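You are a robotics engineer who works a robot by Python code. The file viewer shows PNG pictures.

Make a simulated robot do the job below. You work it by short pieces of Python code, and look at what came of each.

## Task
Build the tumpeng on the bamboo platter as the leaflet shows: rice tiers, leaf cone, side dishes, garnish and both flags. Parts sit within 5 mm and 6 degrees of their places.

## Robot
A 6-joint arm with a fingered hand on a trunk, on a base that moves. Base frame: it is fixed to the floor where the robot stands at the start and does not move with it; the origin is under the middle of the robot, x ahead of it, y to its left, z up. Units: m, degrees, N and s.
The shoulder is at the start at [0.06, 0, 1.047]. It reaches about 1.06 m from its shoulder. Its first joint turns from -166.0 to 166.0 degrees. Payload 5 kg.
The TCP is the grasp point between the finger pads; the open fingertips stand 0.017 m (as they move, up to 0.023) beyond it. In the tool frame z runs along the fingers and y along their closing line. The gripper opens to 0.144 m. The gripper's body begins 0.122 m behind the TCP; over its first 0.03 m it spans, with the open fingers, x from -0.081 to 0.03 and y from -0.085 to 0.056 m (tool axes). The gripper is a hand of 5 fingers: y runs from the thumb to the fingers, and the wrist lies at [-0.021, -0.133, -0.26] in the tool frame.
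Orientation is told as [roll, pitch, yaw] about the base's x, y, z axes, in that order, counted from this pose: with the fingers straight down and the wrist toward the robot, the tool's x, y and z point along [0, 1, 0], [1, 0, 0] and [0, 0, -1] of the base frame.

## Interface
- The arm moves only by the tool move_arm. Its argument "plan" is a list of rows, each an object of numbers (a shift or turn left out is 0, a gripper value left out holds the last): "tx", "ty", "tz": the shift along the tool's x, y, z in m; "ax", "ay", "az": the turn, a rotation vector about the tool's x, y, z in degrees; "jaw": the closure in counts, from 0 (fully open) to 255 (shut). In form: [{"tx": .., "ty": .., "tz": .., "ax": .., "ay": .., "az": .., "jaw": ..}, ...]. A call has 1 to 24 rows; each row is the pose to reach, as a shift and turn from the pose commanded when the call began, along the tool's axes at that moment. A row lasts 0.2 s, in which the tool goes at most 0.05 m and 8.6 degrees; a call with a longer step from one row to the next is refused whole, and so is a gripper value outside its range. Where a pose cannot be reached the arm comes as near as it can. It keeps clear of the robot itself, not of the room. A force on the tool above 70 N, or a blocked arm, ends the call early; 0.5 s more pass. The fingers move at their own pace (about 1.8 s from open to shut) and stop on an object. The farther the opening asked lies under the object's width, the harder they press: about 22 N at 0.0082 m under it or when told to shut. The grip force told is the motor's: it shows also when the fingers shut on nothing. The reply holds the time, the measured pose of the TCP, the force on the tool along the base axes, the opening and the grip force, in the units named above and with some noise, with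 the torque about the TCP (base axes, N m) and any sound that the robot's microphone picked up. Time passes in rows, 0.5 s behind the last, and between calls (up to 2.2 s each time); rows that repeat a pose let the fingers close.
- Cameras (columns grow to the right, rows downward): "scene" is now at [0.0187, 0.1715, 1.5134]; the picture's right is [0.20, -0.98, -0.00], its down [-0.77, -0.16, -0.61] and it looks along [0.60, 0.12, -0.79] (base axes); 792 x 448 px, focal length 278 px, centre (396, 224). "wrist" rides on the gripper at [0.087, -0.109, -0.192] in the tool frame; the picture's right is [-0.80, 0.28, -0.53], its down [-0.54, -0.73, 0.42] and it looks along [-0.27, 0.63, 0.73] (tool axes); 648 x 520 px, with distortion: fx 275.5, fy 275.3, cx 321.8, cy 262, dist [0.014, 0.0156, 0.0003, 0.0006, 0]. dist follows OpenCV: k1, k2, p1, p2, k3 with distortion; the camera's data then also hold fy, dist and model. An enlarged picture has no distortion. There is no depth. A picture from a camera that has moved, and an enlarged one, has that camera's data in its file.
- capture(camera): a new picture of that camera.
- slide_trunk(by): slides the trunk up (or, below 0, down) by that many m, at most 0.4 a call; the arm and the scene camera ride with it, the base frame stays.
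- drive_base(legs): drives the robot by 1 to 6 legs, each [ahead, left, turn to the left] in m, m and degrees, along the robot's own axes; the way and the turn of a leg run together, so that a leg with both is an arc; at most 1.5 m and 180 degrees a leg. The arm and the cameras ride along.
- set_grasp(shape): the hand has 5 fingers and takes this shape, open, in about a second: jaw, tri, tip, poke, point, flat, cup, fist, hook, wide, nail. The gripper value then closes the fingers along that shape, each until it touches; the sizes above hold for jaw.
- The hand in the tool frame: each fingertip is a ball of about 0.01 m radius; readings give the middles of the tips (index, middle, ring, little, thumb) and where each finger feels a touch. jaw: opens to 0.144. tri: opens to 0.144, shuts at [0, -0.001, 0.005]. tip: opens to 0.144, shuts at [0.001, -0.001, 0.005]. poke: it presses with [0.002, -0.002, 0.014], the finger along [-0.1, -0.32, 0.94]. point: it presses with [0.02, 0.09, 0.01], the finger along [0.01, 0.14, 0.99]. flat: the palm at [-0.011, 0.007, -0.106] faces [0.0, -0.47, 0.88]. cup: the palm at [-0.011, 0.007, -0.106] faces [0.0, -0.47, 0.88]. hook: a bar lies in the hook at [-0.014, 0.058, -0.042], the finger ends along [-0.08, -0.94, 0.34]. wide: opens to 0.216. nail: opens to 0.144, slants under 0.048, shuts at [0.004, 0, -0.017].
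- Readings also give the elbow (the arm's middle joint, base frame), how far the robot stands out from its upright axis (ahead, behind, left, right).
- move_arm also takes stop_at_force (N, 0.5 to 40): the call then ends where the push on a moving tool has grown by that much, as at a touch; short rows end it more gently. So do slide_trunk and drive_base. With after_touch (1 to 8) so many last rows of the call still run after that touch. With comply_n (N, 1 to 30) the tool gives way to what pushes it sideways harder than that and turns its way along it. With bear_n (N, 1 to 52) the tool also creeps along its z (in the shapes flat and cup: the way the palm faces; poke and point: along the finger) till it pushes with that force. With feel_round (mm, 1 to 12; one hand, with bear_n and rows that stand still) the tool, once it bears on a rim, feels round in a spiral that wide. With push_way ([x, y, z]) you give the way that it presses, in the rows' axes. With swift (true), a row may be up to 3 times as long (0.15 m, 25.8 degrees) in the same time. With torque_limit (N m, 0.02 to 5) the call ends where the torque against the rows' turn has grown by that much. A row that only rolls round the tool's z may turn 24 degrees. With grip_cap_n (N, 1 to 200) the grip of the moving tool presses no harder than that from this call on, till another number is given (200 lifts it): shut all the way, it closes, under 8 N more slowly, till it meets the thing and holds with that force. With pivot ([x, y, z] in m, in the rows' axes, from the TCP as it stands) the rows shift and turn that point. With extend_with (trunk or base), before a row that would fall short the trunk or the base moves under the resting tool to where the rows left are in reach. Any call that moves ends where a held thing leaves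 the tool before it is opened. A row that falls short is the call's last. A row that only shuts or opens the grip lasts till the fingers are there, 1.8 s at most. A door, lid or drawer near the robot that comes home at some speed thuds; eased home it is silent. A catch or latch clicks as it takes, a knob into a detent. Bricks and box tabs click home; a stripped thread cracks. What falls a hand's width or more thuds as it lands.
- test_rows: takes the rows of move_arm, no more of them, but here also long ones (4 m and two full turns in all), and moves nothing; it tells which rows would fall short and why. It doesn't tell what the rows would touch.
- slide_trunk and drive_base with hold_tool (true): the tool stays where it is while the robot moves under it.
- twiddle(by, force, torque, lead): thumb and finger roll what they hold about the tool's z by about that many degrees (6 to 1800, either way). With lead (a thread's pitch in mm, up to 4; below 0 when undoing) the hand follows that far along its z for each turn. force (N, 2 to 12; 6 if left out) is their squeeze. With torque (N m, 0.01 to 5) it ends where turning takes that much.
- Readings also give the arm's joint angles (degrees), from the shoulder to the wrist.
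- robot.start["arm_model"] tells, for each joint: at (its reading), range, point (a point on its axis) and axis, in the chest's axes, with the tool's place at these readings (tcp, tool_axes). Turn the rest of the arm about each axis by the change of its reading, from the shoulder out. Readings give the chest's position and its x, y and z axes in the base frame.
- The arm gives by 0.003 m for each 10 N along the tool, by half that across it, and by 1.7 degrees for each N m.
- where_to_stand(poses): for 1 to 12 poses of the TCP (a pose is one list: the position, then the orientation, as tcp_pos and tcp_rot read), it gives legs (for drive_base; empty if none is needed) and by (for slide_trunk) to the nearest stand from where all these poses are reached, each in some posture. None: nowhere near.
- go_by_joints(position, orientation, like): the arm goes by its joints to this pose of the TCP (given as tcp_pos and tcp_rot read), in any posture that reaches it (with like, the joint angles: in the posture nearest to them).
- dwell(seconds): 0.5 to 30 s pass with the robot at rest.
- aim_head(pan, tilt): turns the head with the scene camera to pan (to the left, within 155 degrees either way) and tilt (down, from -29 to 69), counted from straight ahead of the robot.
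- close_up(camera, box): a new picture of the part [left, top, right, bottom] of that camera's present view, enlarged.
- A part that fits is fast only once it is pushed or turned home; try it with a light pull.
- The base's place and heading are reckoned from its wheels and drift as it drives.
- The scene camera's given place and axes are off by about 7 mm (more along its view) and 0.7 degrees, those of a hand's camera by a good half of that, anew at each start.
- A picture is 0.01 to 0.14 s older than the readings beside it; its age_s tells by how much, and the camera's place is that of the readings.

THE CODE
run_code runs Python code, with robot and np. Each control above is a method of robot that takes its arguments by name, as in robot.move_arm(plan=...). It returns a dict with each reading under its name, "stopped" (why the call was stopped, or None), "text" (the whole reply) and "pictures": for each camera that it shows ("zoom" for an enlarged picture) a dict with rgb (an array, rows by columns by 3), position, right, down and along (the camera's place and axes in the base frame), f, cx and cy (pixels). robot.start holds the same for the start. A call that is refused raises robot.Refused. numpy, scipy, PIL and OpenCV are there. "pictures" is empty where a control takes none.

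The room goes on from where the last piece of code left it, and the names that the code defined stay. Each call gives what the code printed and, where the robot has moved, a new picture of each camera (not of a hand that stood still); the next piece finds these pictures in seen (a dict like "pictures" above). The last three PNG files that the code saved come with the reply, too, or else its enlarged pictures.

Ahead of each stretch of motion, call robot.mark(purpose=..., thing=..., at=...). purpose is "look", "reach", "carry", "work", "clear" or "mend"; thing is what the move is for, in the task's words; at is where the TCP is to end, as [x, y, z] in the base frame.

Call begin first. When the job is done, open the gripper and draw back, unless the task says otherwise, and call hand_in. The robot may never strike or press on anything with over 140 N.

Request:
begin()

```text
The code runs in /workdir/runs/start0.
t: 0.0
tcp_pos: [0.4588, -0.2422, 1.0534]
tcp_rot: [0.0, 0.0, 0.0]
force: [0.7, 0.3, 0.3]
wrist_torque: [0.03, 0.03, 0.01]
width: 0.1437
grasp_force: 0.2
shape: jaw
fingertips: [[0.0087, 0.0812, 0.0054], [-0.0166, 0.0817, 0.0062], [-0.0395, 0.0835, 0.0], [-0.0609, 0.0797, -0.0256], [0.0004, -0.0828, 0.0034]]
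joint angles: [44.8, -11.1, 0.0, 118.8, 18.4, 57.9, -77.4]
elbow: [0.0398, 0.0174, 1.4001]
trunk travel left (down, up): [-0.456, 0.134]
robot x, y, heading: [0.0004, 0.0048, -0.1]
stands out: [0.566, 0.319, 0.319, 0.331]
chest position: [-0.0005, 0.0008, 1.0451]
chest axes: [[1.0, 0.0, -0.0003], [0.0, 1.0, 0.0001], [0.0003, -0.0001, 1.0]]
head pan, tilt: [11.5, 52.2]
at 0 s; pictures: scene, wrist
```

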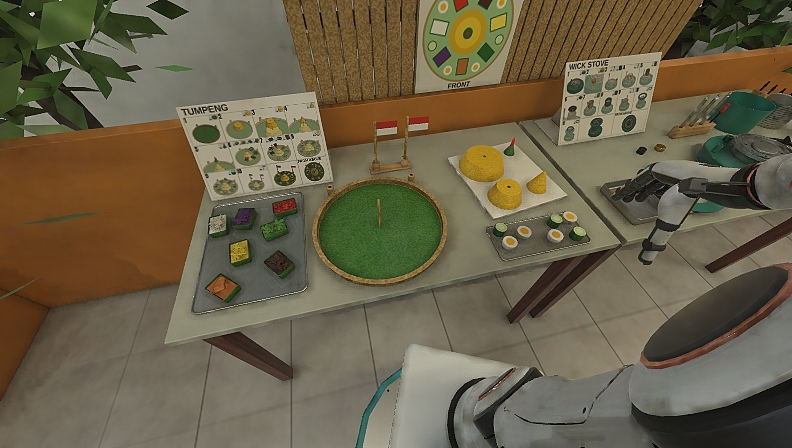

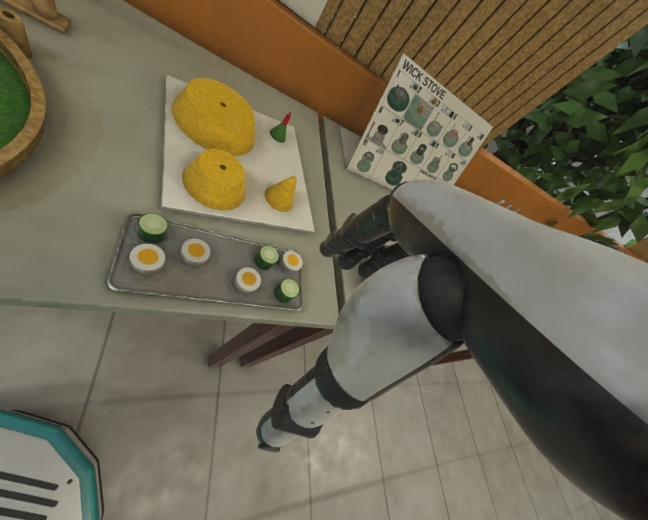

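```python
from PIL import Image
import os
print(robot.start.keys())
print(robot.start['arm_model'])
for k,v in robot.start['pictures'].items():
    print(k,{a:b for a,b in v.items() if a!='rgb'})
def save(p,name,scale=1):
    im=Image.fromarray(p['rgb'] if isinstance(p,dict) else p)
    if scale!=1: im=im.resize((int(im.width*scale),int(im.height*scale)),Image.LANCZOS)
    im.save(name)
z=robot.close_up(camera='scene',box=[170,85,340,205])
p=z['pictures']['zoom']; print(p['rgb'].shape,{a:b for a,b in p.items() if a!='rgb'})
save(p,'leaf.png')
z=robot.close_up(camera='scene',box=[400,0,530,100])
save(z['pictures']['zoom'],'poster.png')
```

```text
dict_keys(['stopped', 'text', 't', 'tcp_pos', 'tcp_rot', 'force', 'wrist_torque', 'width', 'grasp_force', 'shape', 'fingertips', 'joint angles', 'elbow', 'trunk travel left (down, up)', 'robot x, y, heading', 'stands out', 'chest position', 'chest axes', 'head pan, tilt', 'pictures', 'arm_model'])
{'at': [44.82, -11.13, 0.0, 118.77, 18.38, 57.87, -77.37], 'range': [[-164.0, 164.0], [-84.0, 118.0], [0.0, 0.0], [2.0, 147.0], [-164.0, 164.0], [-164.0, 164.0], [-172.0, 172.0]], 'point': [[0.0597, 0.0001, -0.1714], [0.0597, 0.0001, 0.0003], [0.0451, 0.0146, 0.1044], [0.0384, 0.0213, 0.3549], [0.1355, -0.0753, 0.3524], [0.3242, -0.2627, 0.268], [0.3663, -0.2627, 0.2121]], 'axis': [[0.0003, -0.0001, -1.0], [0.7048, 0.7094, 0.0001], [0.0, 0.0, 0.0], [0.7048, 0.7094, 0.0001], [0.6761, -0.6717, -0.3027], [0.976, 0.1887, 0.1089], [0.6017, -0.0006, -0.7987]], 'slides': [False, False, False, False, False, False, False], 'tcp': [0.4575, -0.2416, 0.0078], 'tool_axes': [[0.0006, 1.0, -0.0003], [1.0, -0.0006, -0.0002], [-0.0002, -0.0003, -1.0]]}
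scene {'position': array([0.0187, 0.1715, 1.5134]), 'right': array([ 1.992e-01, -9.800e-01, -2.000e-04]), 'down': array([-0.7746, -0.1573, -0.6125]), 'along': array([ 0.6002,  0.1221, -0.7904]), 'f': 278.1, 'cx': 396.0, 'cy': 224.0, 'age_s': 0.04}
wrist {'position': array([ 0.3504, -0.1547,  1.2449]), 'right': array([ 0.2848, -0.7967,  0.5332]), 'down': array([-0.7252, -0.5427, -0.4236]), 'along': array([ 0.6269, -0.266 , -0.7323]), 'f': 275.5, 'cx': 321.8, 'cy': 262.0, 'fy': 275.3, 'dist': array([0.014 , 0.0156, 0.0003, 0.0006, 0.    ]), 'model': 'radial', 'age_s': 0.026}
(448, 792, 3) {'position': array([0.0187, 0.1715, 1.5134]), 'right': array([ 1.992e-01, -9.800e-01, -2.000e-04]), 'down': array([-0.7746, -0.1573, -0.6125]), 'along': array([ 0.6002,  0.1221, -0.7904]), 'f': 1038.1, 'cx': 922.4, 'cy': 518.9, 'age_s': 0.04}
at 0 s; pictures: leaf.png, poster.png
```

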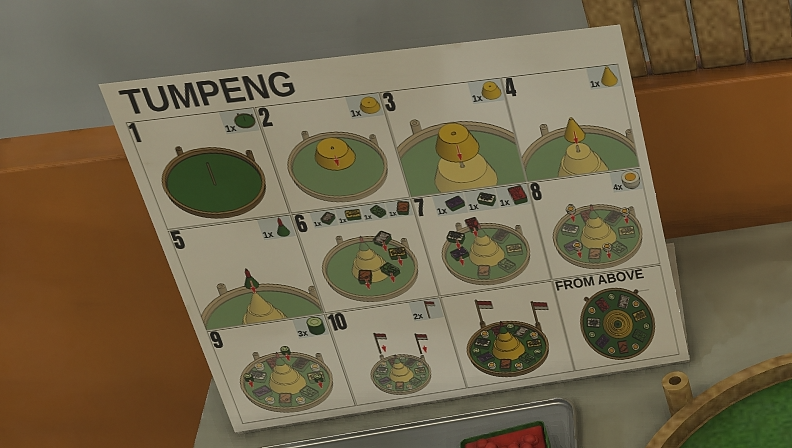

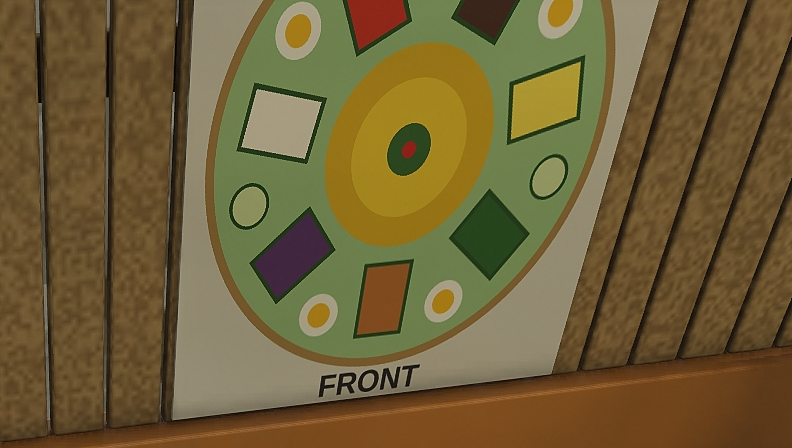

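```python
def zoom(cam,box,name=None,scale=1):
    z=robot.close_up(camera=cam,box=[float(b) for b in box])
    p=z['pictures']['zoom']
    if name: save(p,name,scale)
    return p
p1=zoom('scene',[178,90,310,165],'l1.png',2)
p2=zoom('scene',[200,125,332,200],'l2.png',2)
p3=zoom('scene',[250,130,332,190],'l3.png',2)
print(p1['f'],p2['f'],p3['f'])
```

```text
1660.9 1660.9 2076.1
at 0 s; pictures: l1.png, l2.png, l3.png
```

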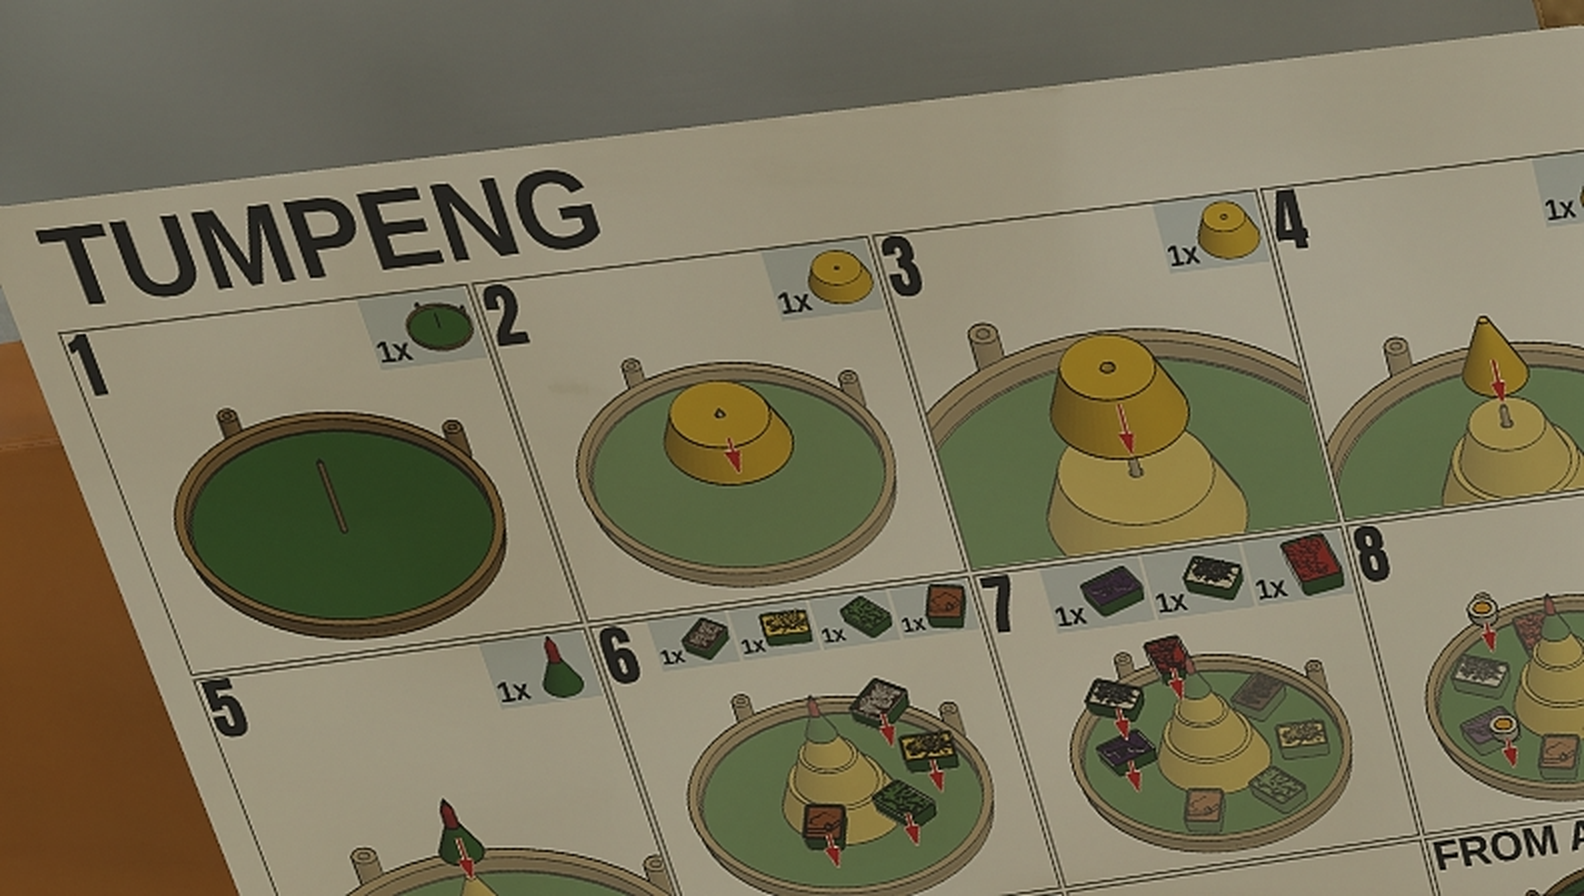

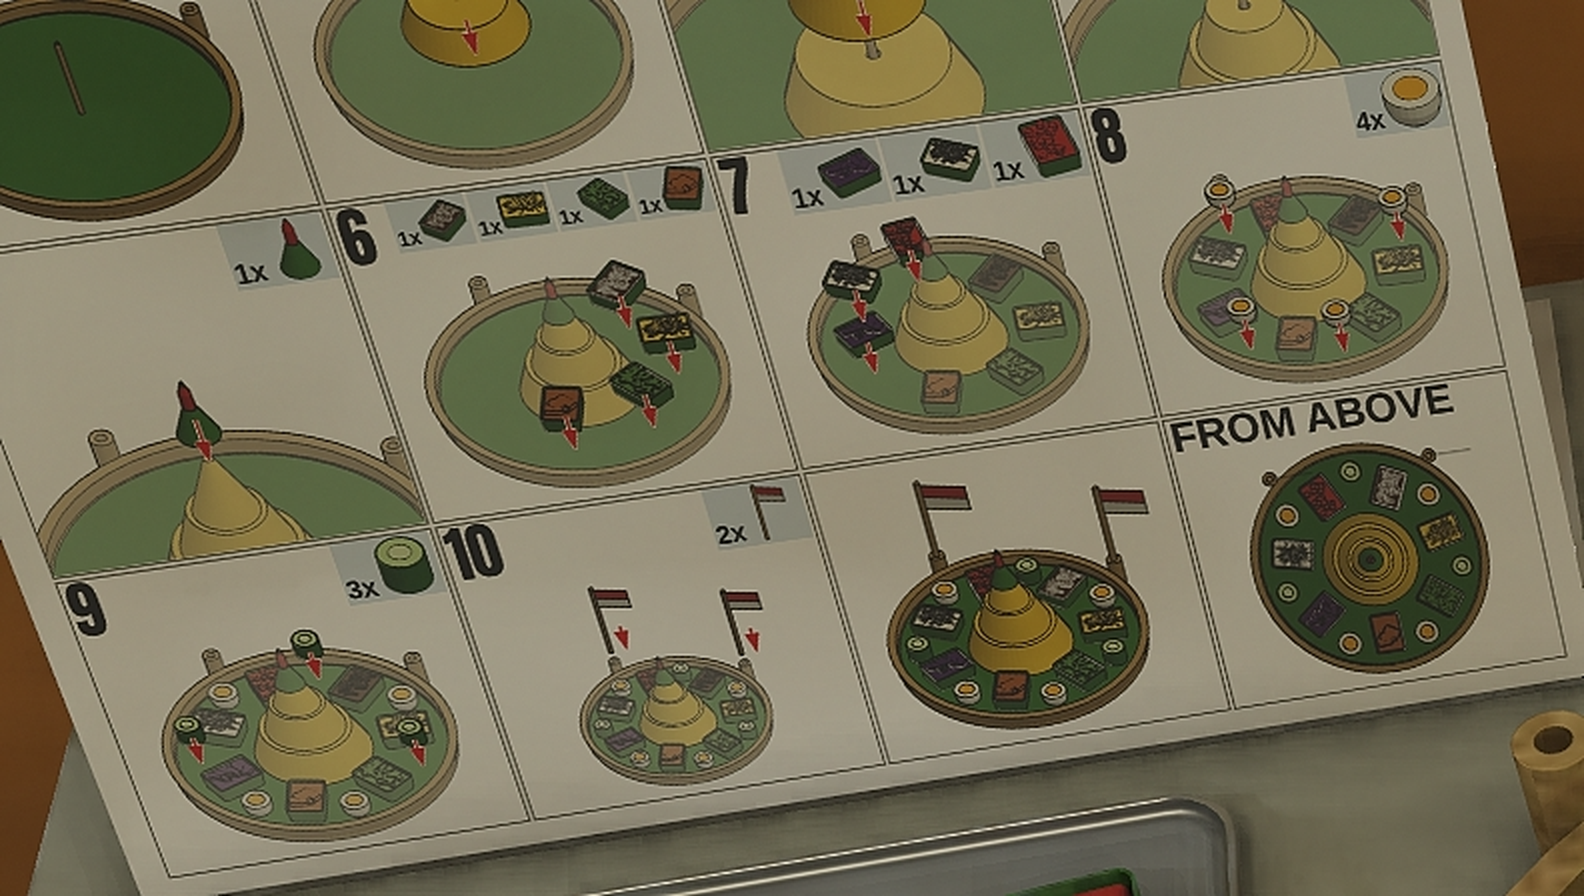

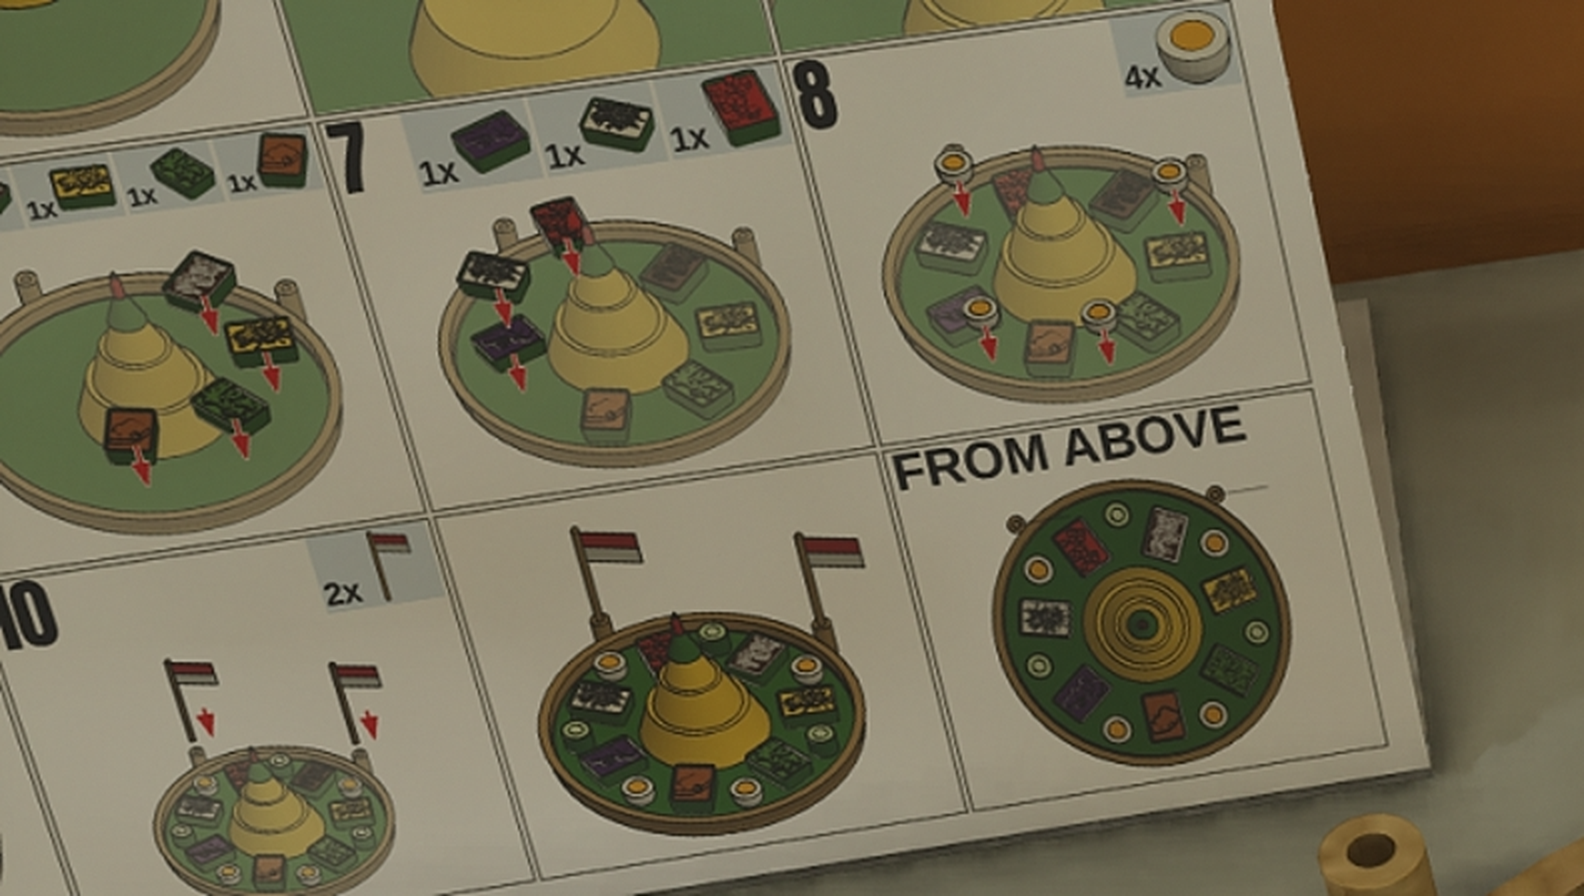

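```python
S0={}
S0['plat']=zoom('scene',[270,165,490,290],'a1.png',2)
S0['tray']=zoom('scene',[150,190,350,315],'a2.png',2)
S0['rice']=zoom('scene',[430,130,630,265],'a3.png',2)
```

```text
at 0 s; pictures: a1.png, a2.png, a3.png
```

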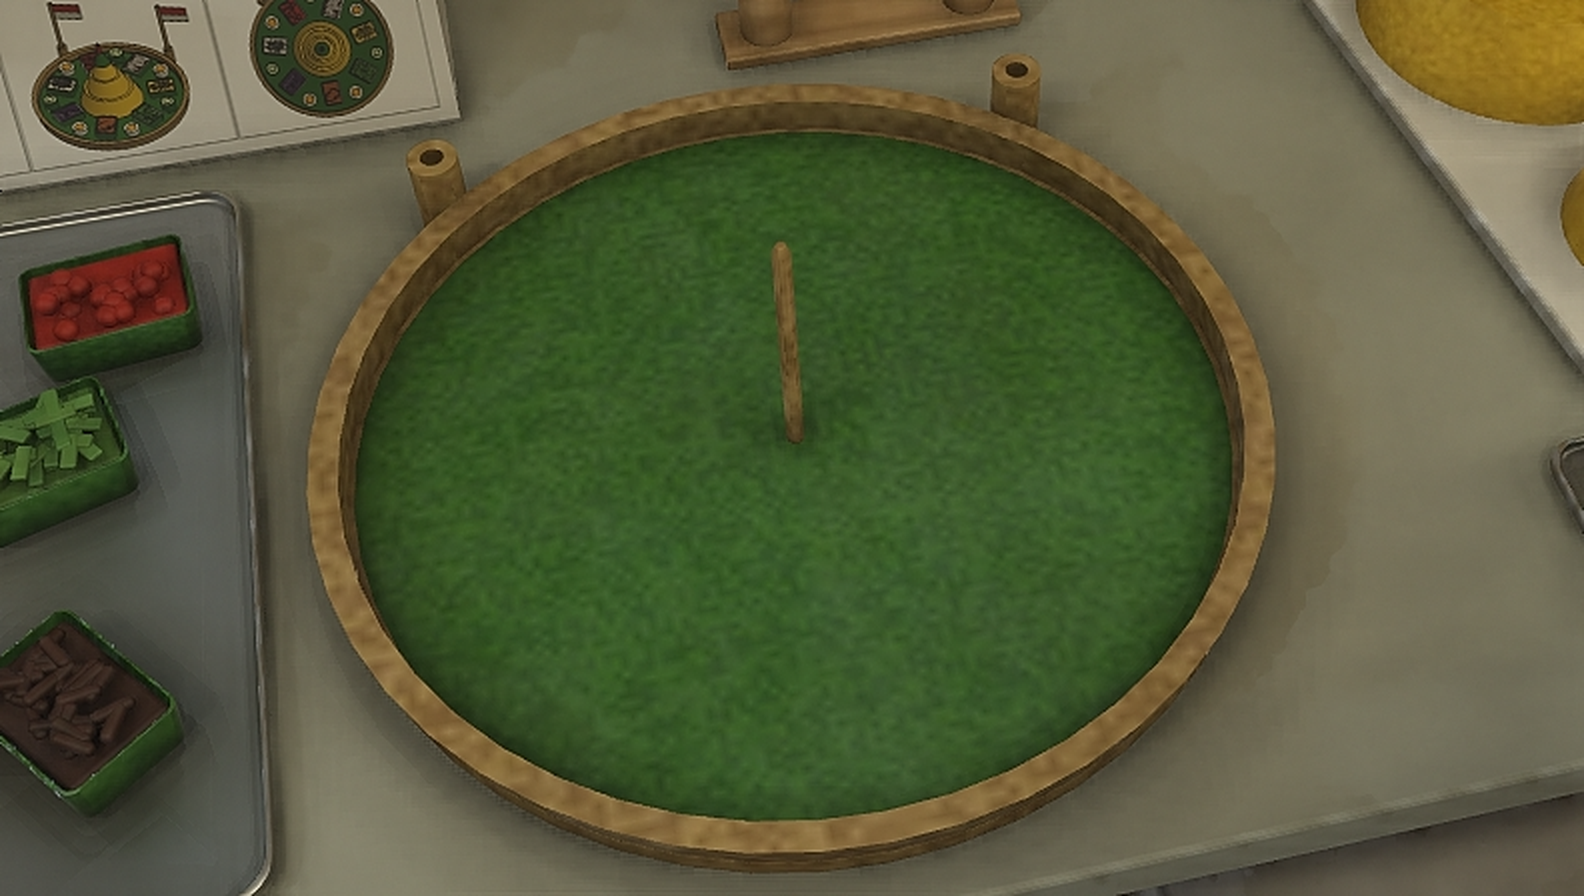

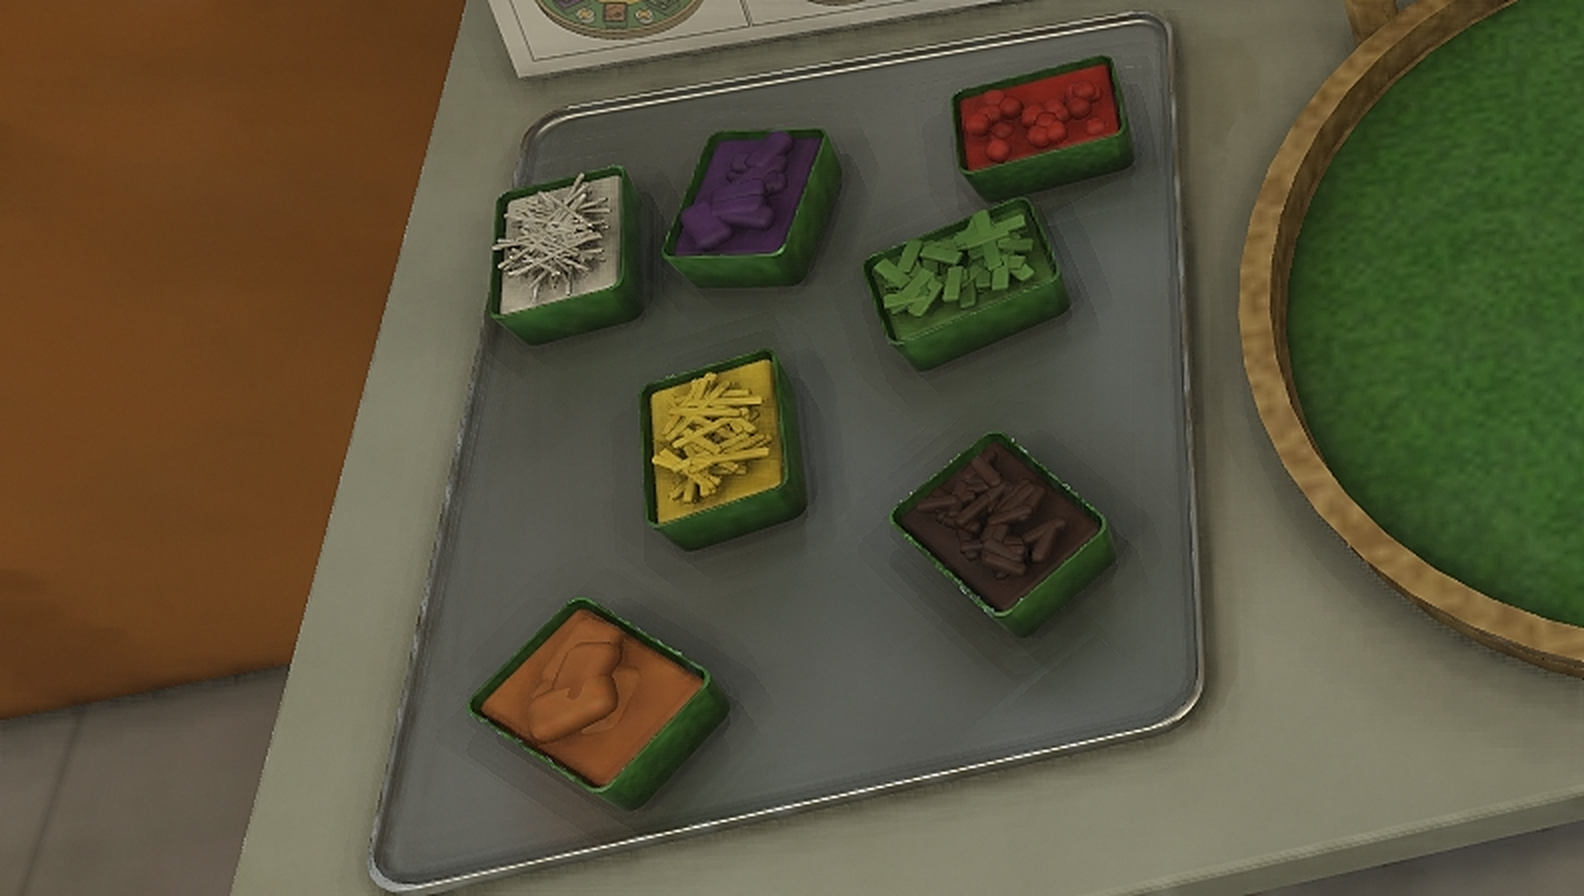

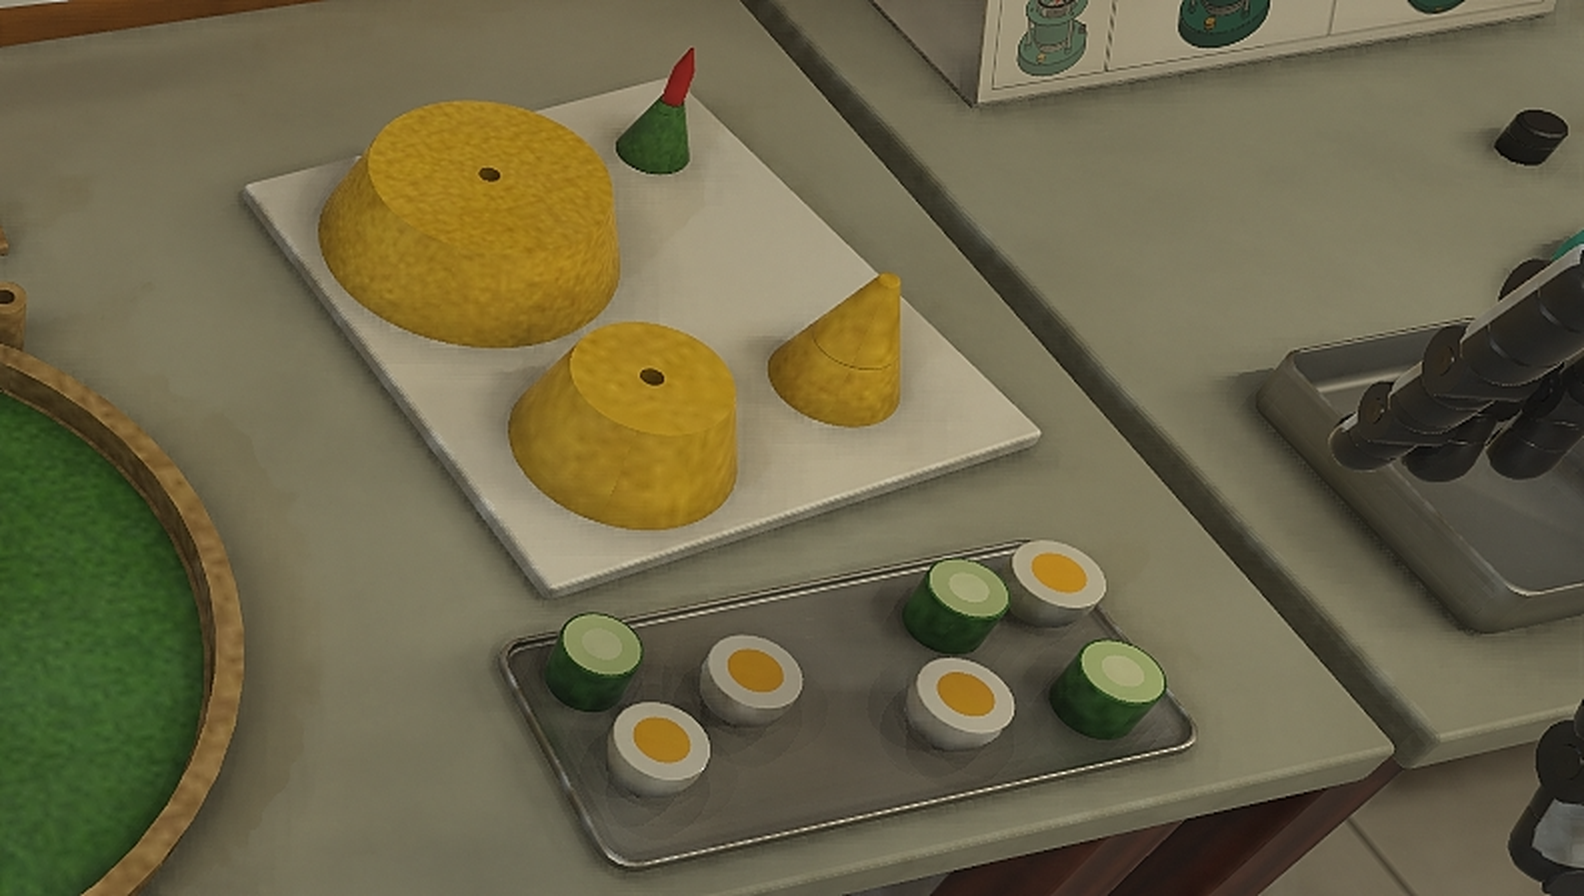

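```python
S0['flags']=zoom('scene',[340,108,472,183],'a1.png',2)
W0={}
W0['rice']=zoom('wrist',[140,65,330,245],'a2.png',2)
W0['garn']=zoom('wrist',[100,160,330,345],'a3.png',2)
print(W0['rice']['rgb'].shape)
```

```text
(520, 648, 3)
at 0 s; pictures: a1.png, a2.png, a3.png
```

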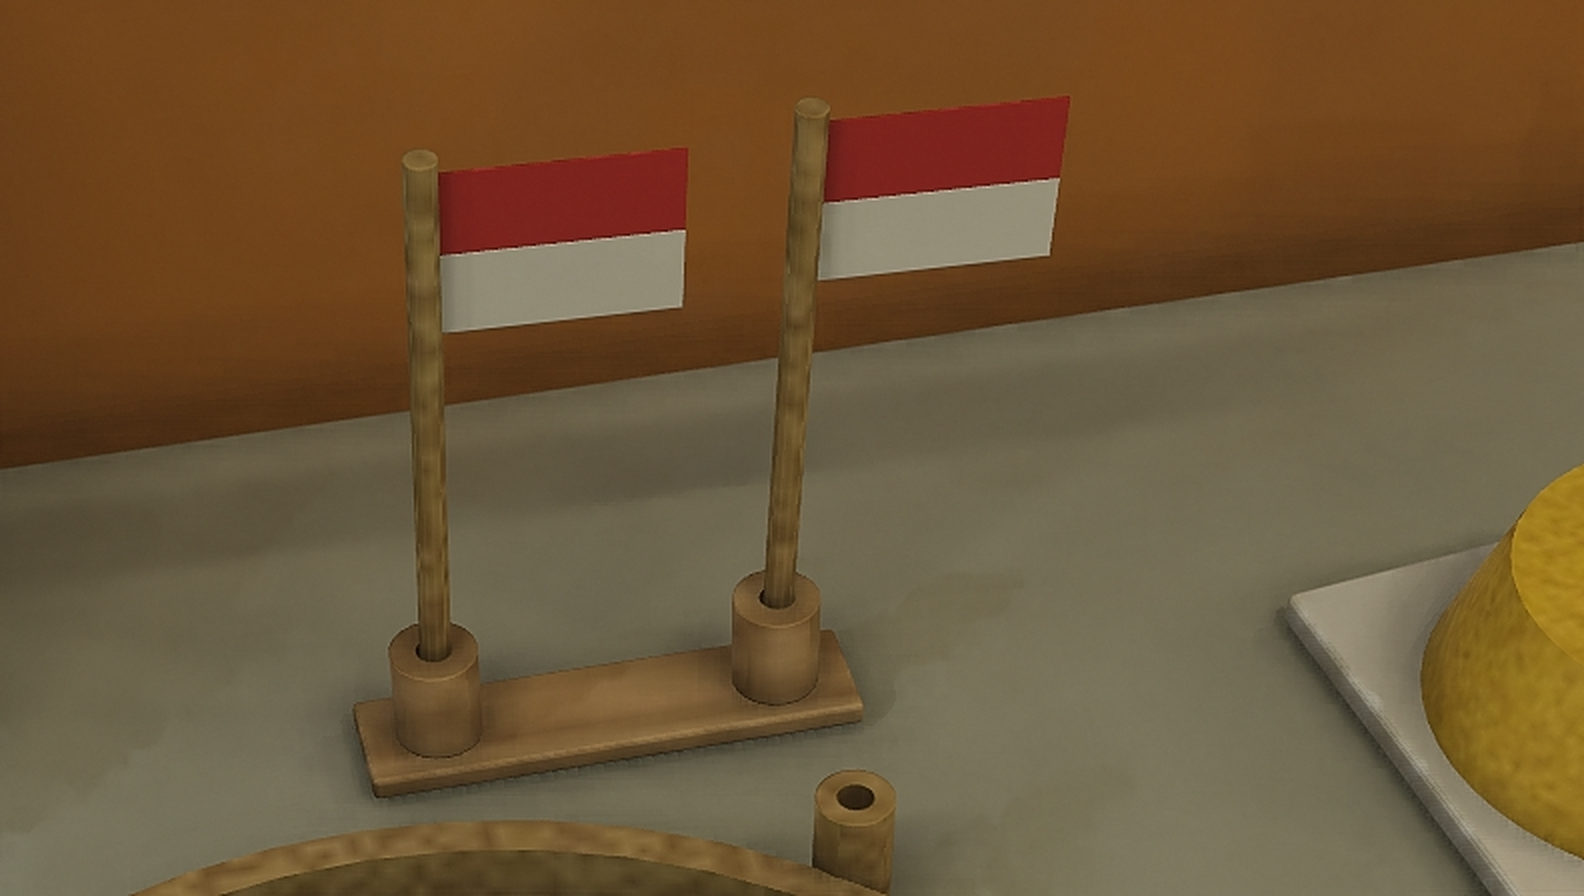

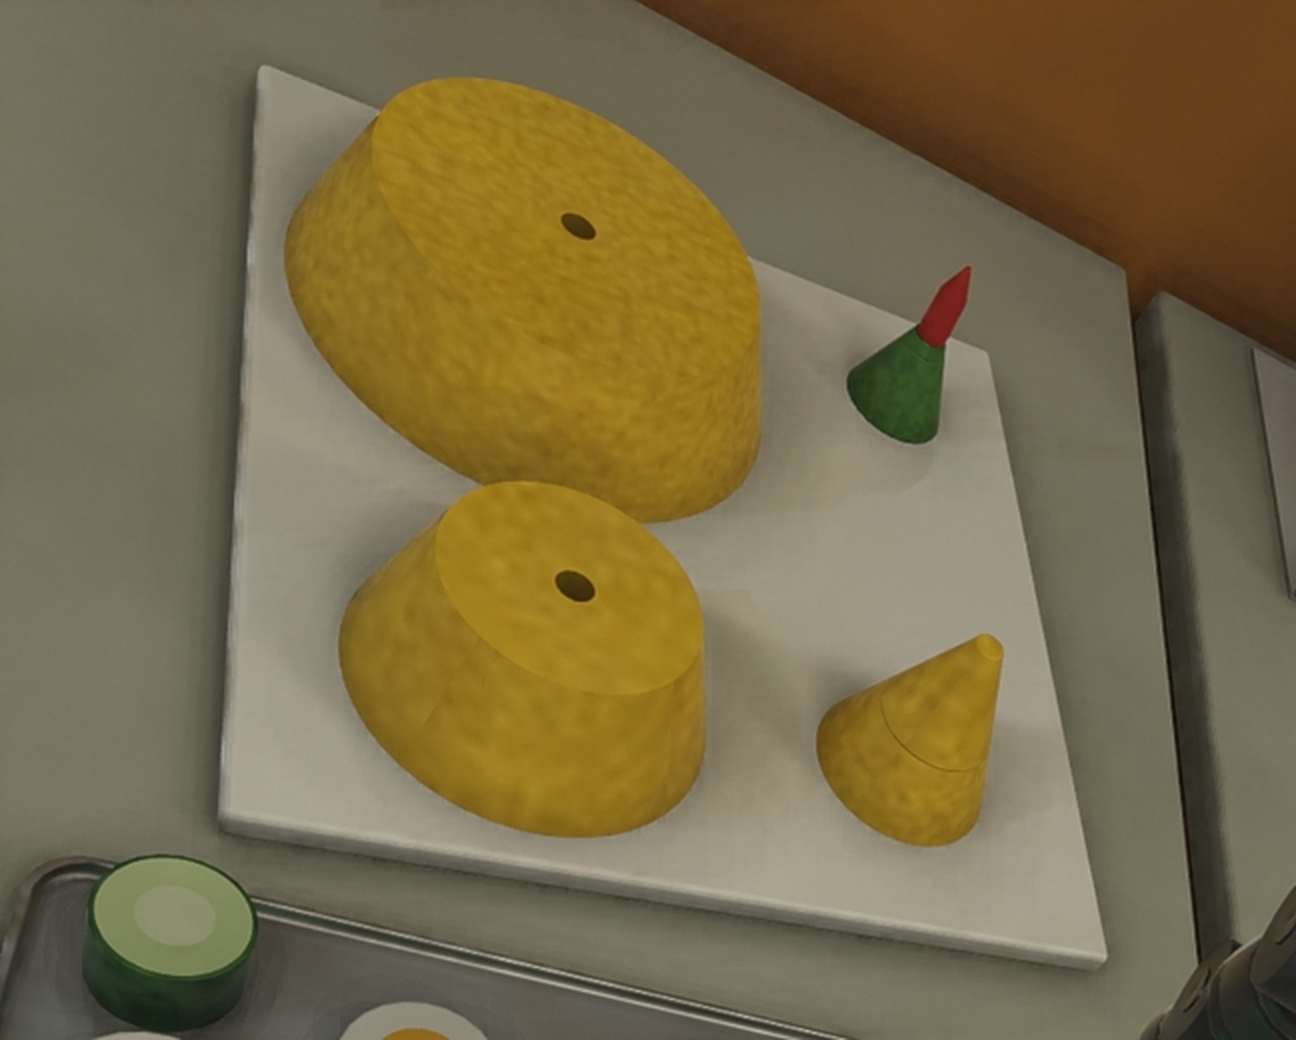

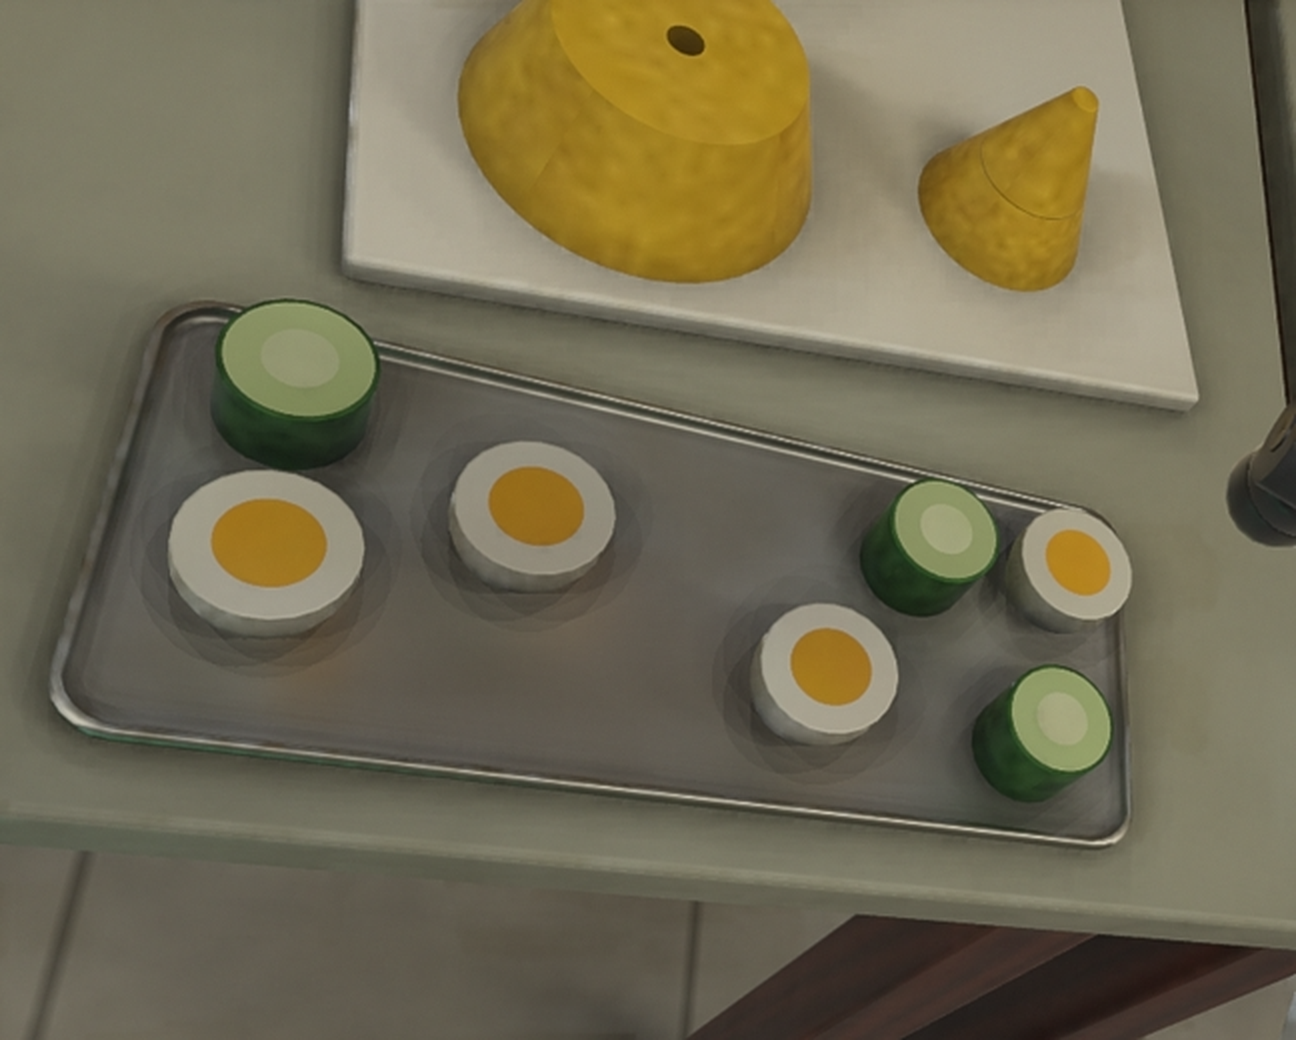

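```python
import cv2
from scipy.spatial.transform import Rotation as Rot
from scipy.optimize import least_squares
np.set_printoptions(precision=4,suppress=True,linewidth=150)
def camR(p): return np.stack([p['right'],p['down'],p['along']],1)
def ray(p,u,v):
    if 'dist' in p and p.get('dist') is not None:
        K=np.array([[p['f'],0,p['cx']],[0,p.get('fy',p['f']),p['cy']],[0,0,1]])
        x,y=cv2.undistortPoints(np.array([[[u,v]]],float),K,np.array(p['dist']))[0,0]
    else:
        x=(u-p['cx'])/p['f']; y=(v-p['cy'])/p.get('fy',p['f'])
    d=camR(p)@np.array([x,y,1.]); return np.array(p['position']),d/np.linalg.norm(d)
def onz(p,u,v,z):
    o,d=ray(p,u,v); return o+d*(z-o[2])/d[2]
def proj(p,X):
    X=np.atleast_2d(X); c=(X-p['position'])@camR(p)
    x=c[:,0]/c[:,2]; y=c[:,1]/c[:,2]
    if 'dist' in p and p.get('dist') is not None:
        k1,k2,p1,p2,k3=p['dist']; r2=x*x+y*y; s=1+k1*r2+k2*r2**2+k3*r2**3
        x,y=x*s+2*p1*x*y+p2*(r2+2*x*x), y*s+p1*(r2+2*y*y)+2*p2*x*y
    return np.stack([p['cx']+p['f']*x,p['cy']+p.get('fy',p['f'])*y],1)
def tri(obs):
    A=np.zeros((3,3));b=np.zeros(3);rs=[]
    for p,u,v in obs:
        o,d=ray(p,u,v); M=np.eye(3)-np.outer(d,d);A+=M;b+=M@o;rs.append((o,M))
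    X=np.linalg.solve(A,b); return X,[round(float(np.linalg.norm(M@(X-o)))*1000,1) for o,M in rs]
print({a:b for a,b in W0['rice'].items() if a!='rgb'})
pairs={'big':((489,174),'rice',(578,226)),'mid':((652,377),'rice',(575,586)),'top':((889,280),'rice',(989,647)),'chili':((692,49),'rice',(968,267)),
'b1':((246,188),'rice',(263,68)),'b2':((549,588),'rice',(224,815)),'b3':((1039,432),'rice',(1104,957)),
'cuc1':((601,644),'garn',(299,358)),'egg1':((661,740),'garn',(269,542)),'egg2':((755,670),'garn',(536,506)),'egg3':((965,693),'garn',(831,666)),'cuc2':((968,587),'garn',(945,528)),'egg4':((1059,573),'garn',(1077,562)),'cuc3':((1123,671),'garn',(1062,718))}
for k,(a,w,b) in pairs.items():
    print(k,*tri([(S0['rice'],a[0]/2,a[1]/2),(W0[w],b[0]/2,b[1]/2)]))
```

```text
{'position': array([ 0.3504, -0.1547,  1.2449]), 'right': array([ 0.2848, -0.7967,  0.5332]), 'down': array([-0.7252, -0.5427, -0.4236]), 'along': array([ 0.6269, -0.266 , -0.7323]), 'f': 803.6, 'cx': 575.1, 'cy': 569.0, 'age_s': 0.026}
big [0.8611 0.0221 0.8765] [2.6, 2.6]
mid [ 0.7194 -0.0569  0.8775] [2.4, 2.4]
top [ 0.7867 -0.1654  0.8993] [2.9, 2.9]
chili [ 0.9647 -0.0817  0.8978] [2.9, 2.9]
b1 [0.8885 0.147  0.8264] [1.7, 1.7]
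b2 [ 0.6196 -0.0212  0.8269] [2.4, 2.4]
b3 [ 0.7625 -0.2607  0.8368] [2.7, 2.7]
cuc1 [ 0.5722 -0.0375  0.8493] [1.8, 1.8]
egg1 [ 0.5256 -0.0622  0.8477] [1.5, 1.5]
egg2 [ 0.5709 -0.1045  0.8495] [1.8, 1.8]
egg3 [ 0.5735 -0.1925  0.8532] [1.6, 1.6]
cuc2 [ 0.6336 -0.2008  0.8559] [1.9, 1.9]
egg4 [ 0.6497 -0.2423  0.8571] [1.7, 1.7]
cuc3 [ 0.5945 -0.2583  0.8601] [1.1, 1.1]
at 0 s; pictures: none, as the robot has not moved
```

```python
import pickle
T0=[]
for x0 in range(165,600,110):
    for y0 in (100,160,220,280):
        T0.append(zoom('scene',[x0,y0,x0+132,y0+74.67]))
WT0=[]
for x0 in range(0,400,130):
    for y0 in (0,110,220):
        WT0.append(zoom('wrist',[x0,y0,x0+162,y0+130]))
S0['above']=zoom('scene',[292,156,334,190])
S0['above6']=zoom('scene',[240,130,372,204.67])
for k,(u,v) in {'skbase':(795,437),'holeL':(432,157),'holeR':(1016,69)}.items():
    print(k,[onz(S0['plat'],u/2,v/2,z) for z in (0.83,0.87)])
robot.mark(purpose='look',thing='layout poster',at=[0.459,-0.242,1.053])
r=robot.aim_head(pan=3,tilt=22)
print(r['text'])
```

```text
skbase [array([0.5206, 0.3227, 0.83  ]), array([0.4912, 0.3139, 0.87  ])]
holeL [array([0.6515, 0.5346, 0.83  ]), array([0.6145, 0.5133, 0.87  ])]
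holeR [array([0.7694, 0.268 , 0.83  ]), array([0.7254, 0.2623, 0.87  ])]
t: 1.4
tcp_pos: [0.4588, -0.2422, 1.0534]
tcp_rot: [0.0, 0.0, 0.0]
force: [-0.3, 0.4, -0.2]
wrist_torque: [-0.01, 0.01, -0.02]
width: 0.1437
grasp_force: 0.1
shape: jaw
fingertips: [[0.0087, 0.0812, 0.0054], [-0.0166, 0.0817, 0.0062], [-0.0395, 0.0835, 0.0], [-0.0609, 0.0797, -0.0256], [0.0004, -0.0828, 0.0034]]
joint angles: [44.8, -11.1, 0.0, 118.8, 18.4, 57.9, -77.4]
elbow: [0.0398, 0.0174, 1.4001]
trunk travel left (down, up): [-0.456, 0.134]
robot x, y, heading: [0.0004, 0.0048, -0.1]
stands out: [0.566, 0.319, 0.319, 0.331]
chest position: [-0.0005, 0.0008, 1.0451]
chest axes: [[1.0, 0.0, -0.0003], [0.0, 1.0, 0.0001], [0.0003, -0.0001, 1.0]]
head pan, tilt: [3.1, 22.1]
at 1 s; pictures: scene, wrist, 040_zoom.png, 041_zoom.png, 042_zoom.png
```

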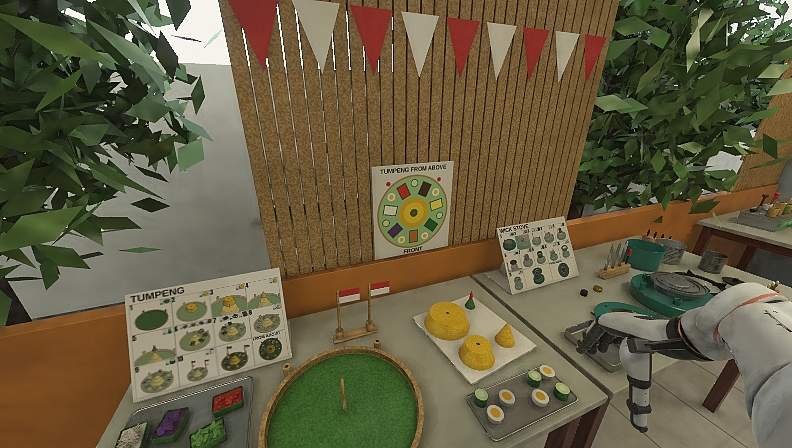

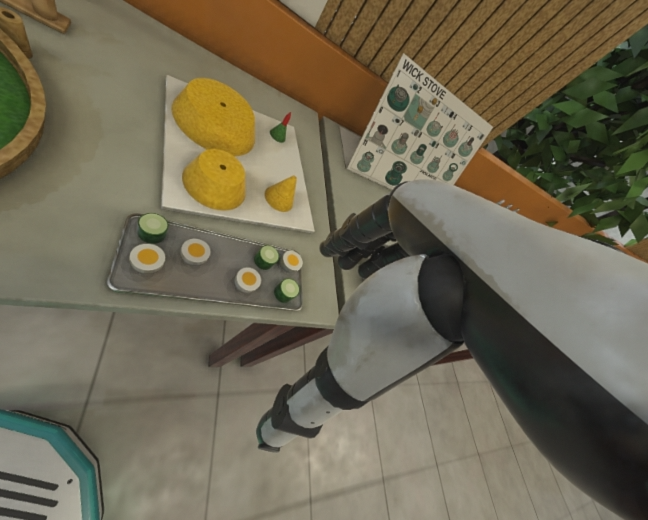

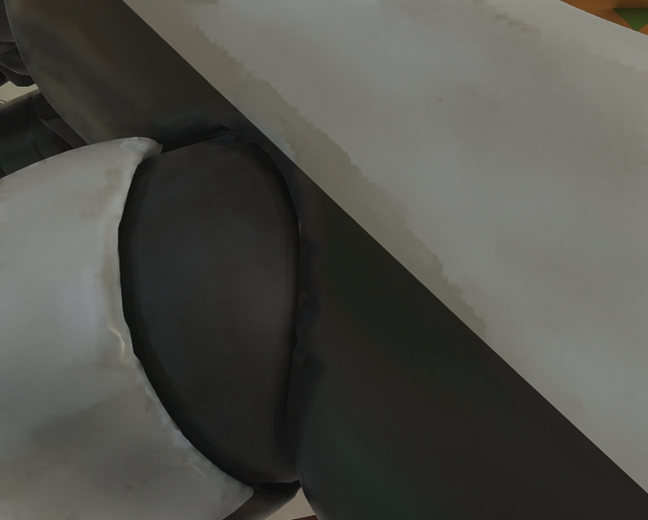

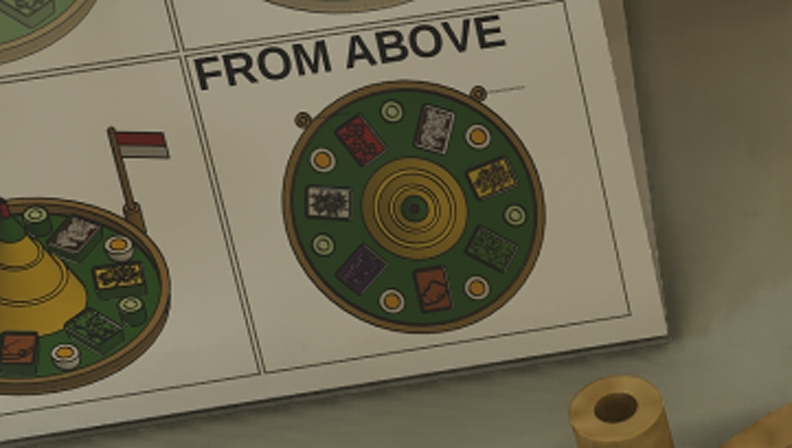

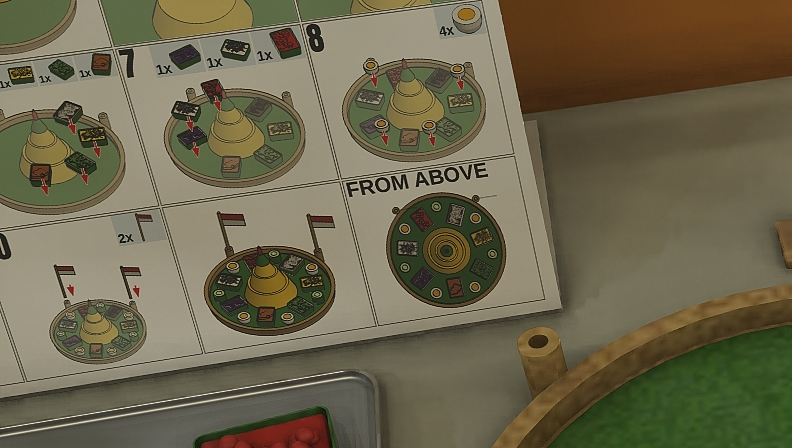

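```python
S1={}
S1['full']=seen['scene']
print({a:b for a,b in seen['scene'].items() if a!='rgb'})
S1['poster']=zoom('scene',[320,157,506,262],'a1.png',2)
S1['poster6']=zoom('scene',[347,172,479,247],'a2.png',2)
S1['above']=zoom('scene',[205,310,337,385],'a3.png',2)
T1=[]
for x0 in range(110,600,110):
    for y0 in (260,315,373):
        T1.append(zoom('scene',[x0,y0,x0+132,y0+74.67]))
for n in ['a1','a2','a3']:
    Image.open(n+'.png').save(n+'b.png')
```

```text
{'position': array([0.0406, 0.161 , 1.5619]), 'right': array([ 0.054 , -0.9985, -0.0002]), 'down': array([-0.3757, -0.0202, -0.9265]), 'along': array([ 0.9252,  0.0501, -0.3763]), 'f': 278.1, 'cx': 396.0, 'cy': 224.0, 'age_s': 0.028}
at 1 s; pictures: a1b.png, a2b.png, a3b.png
```

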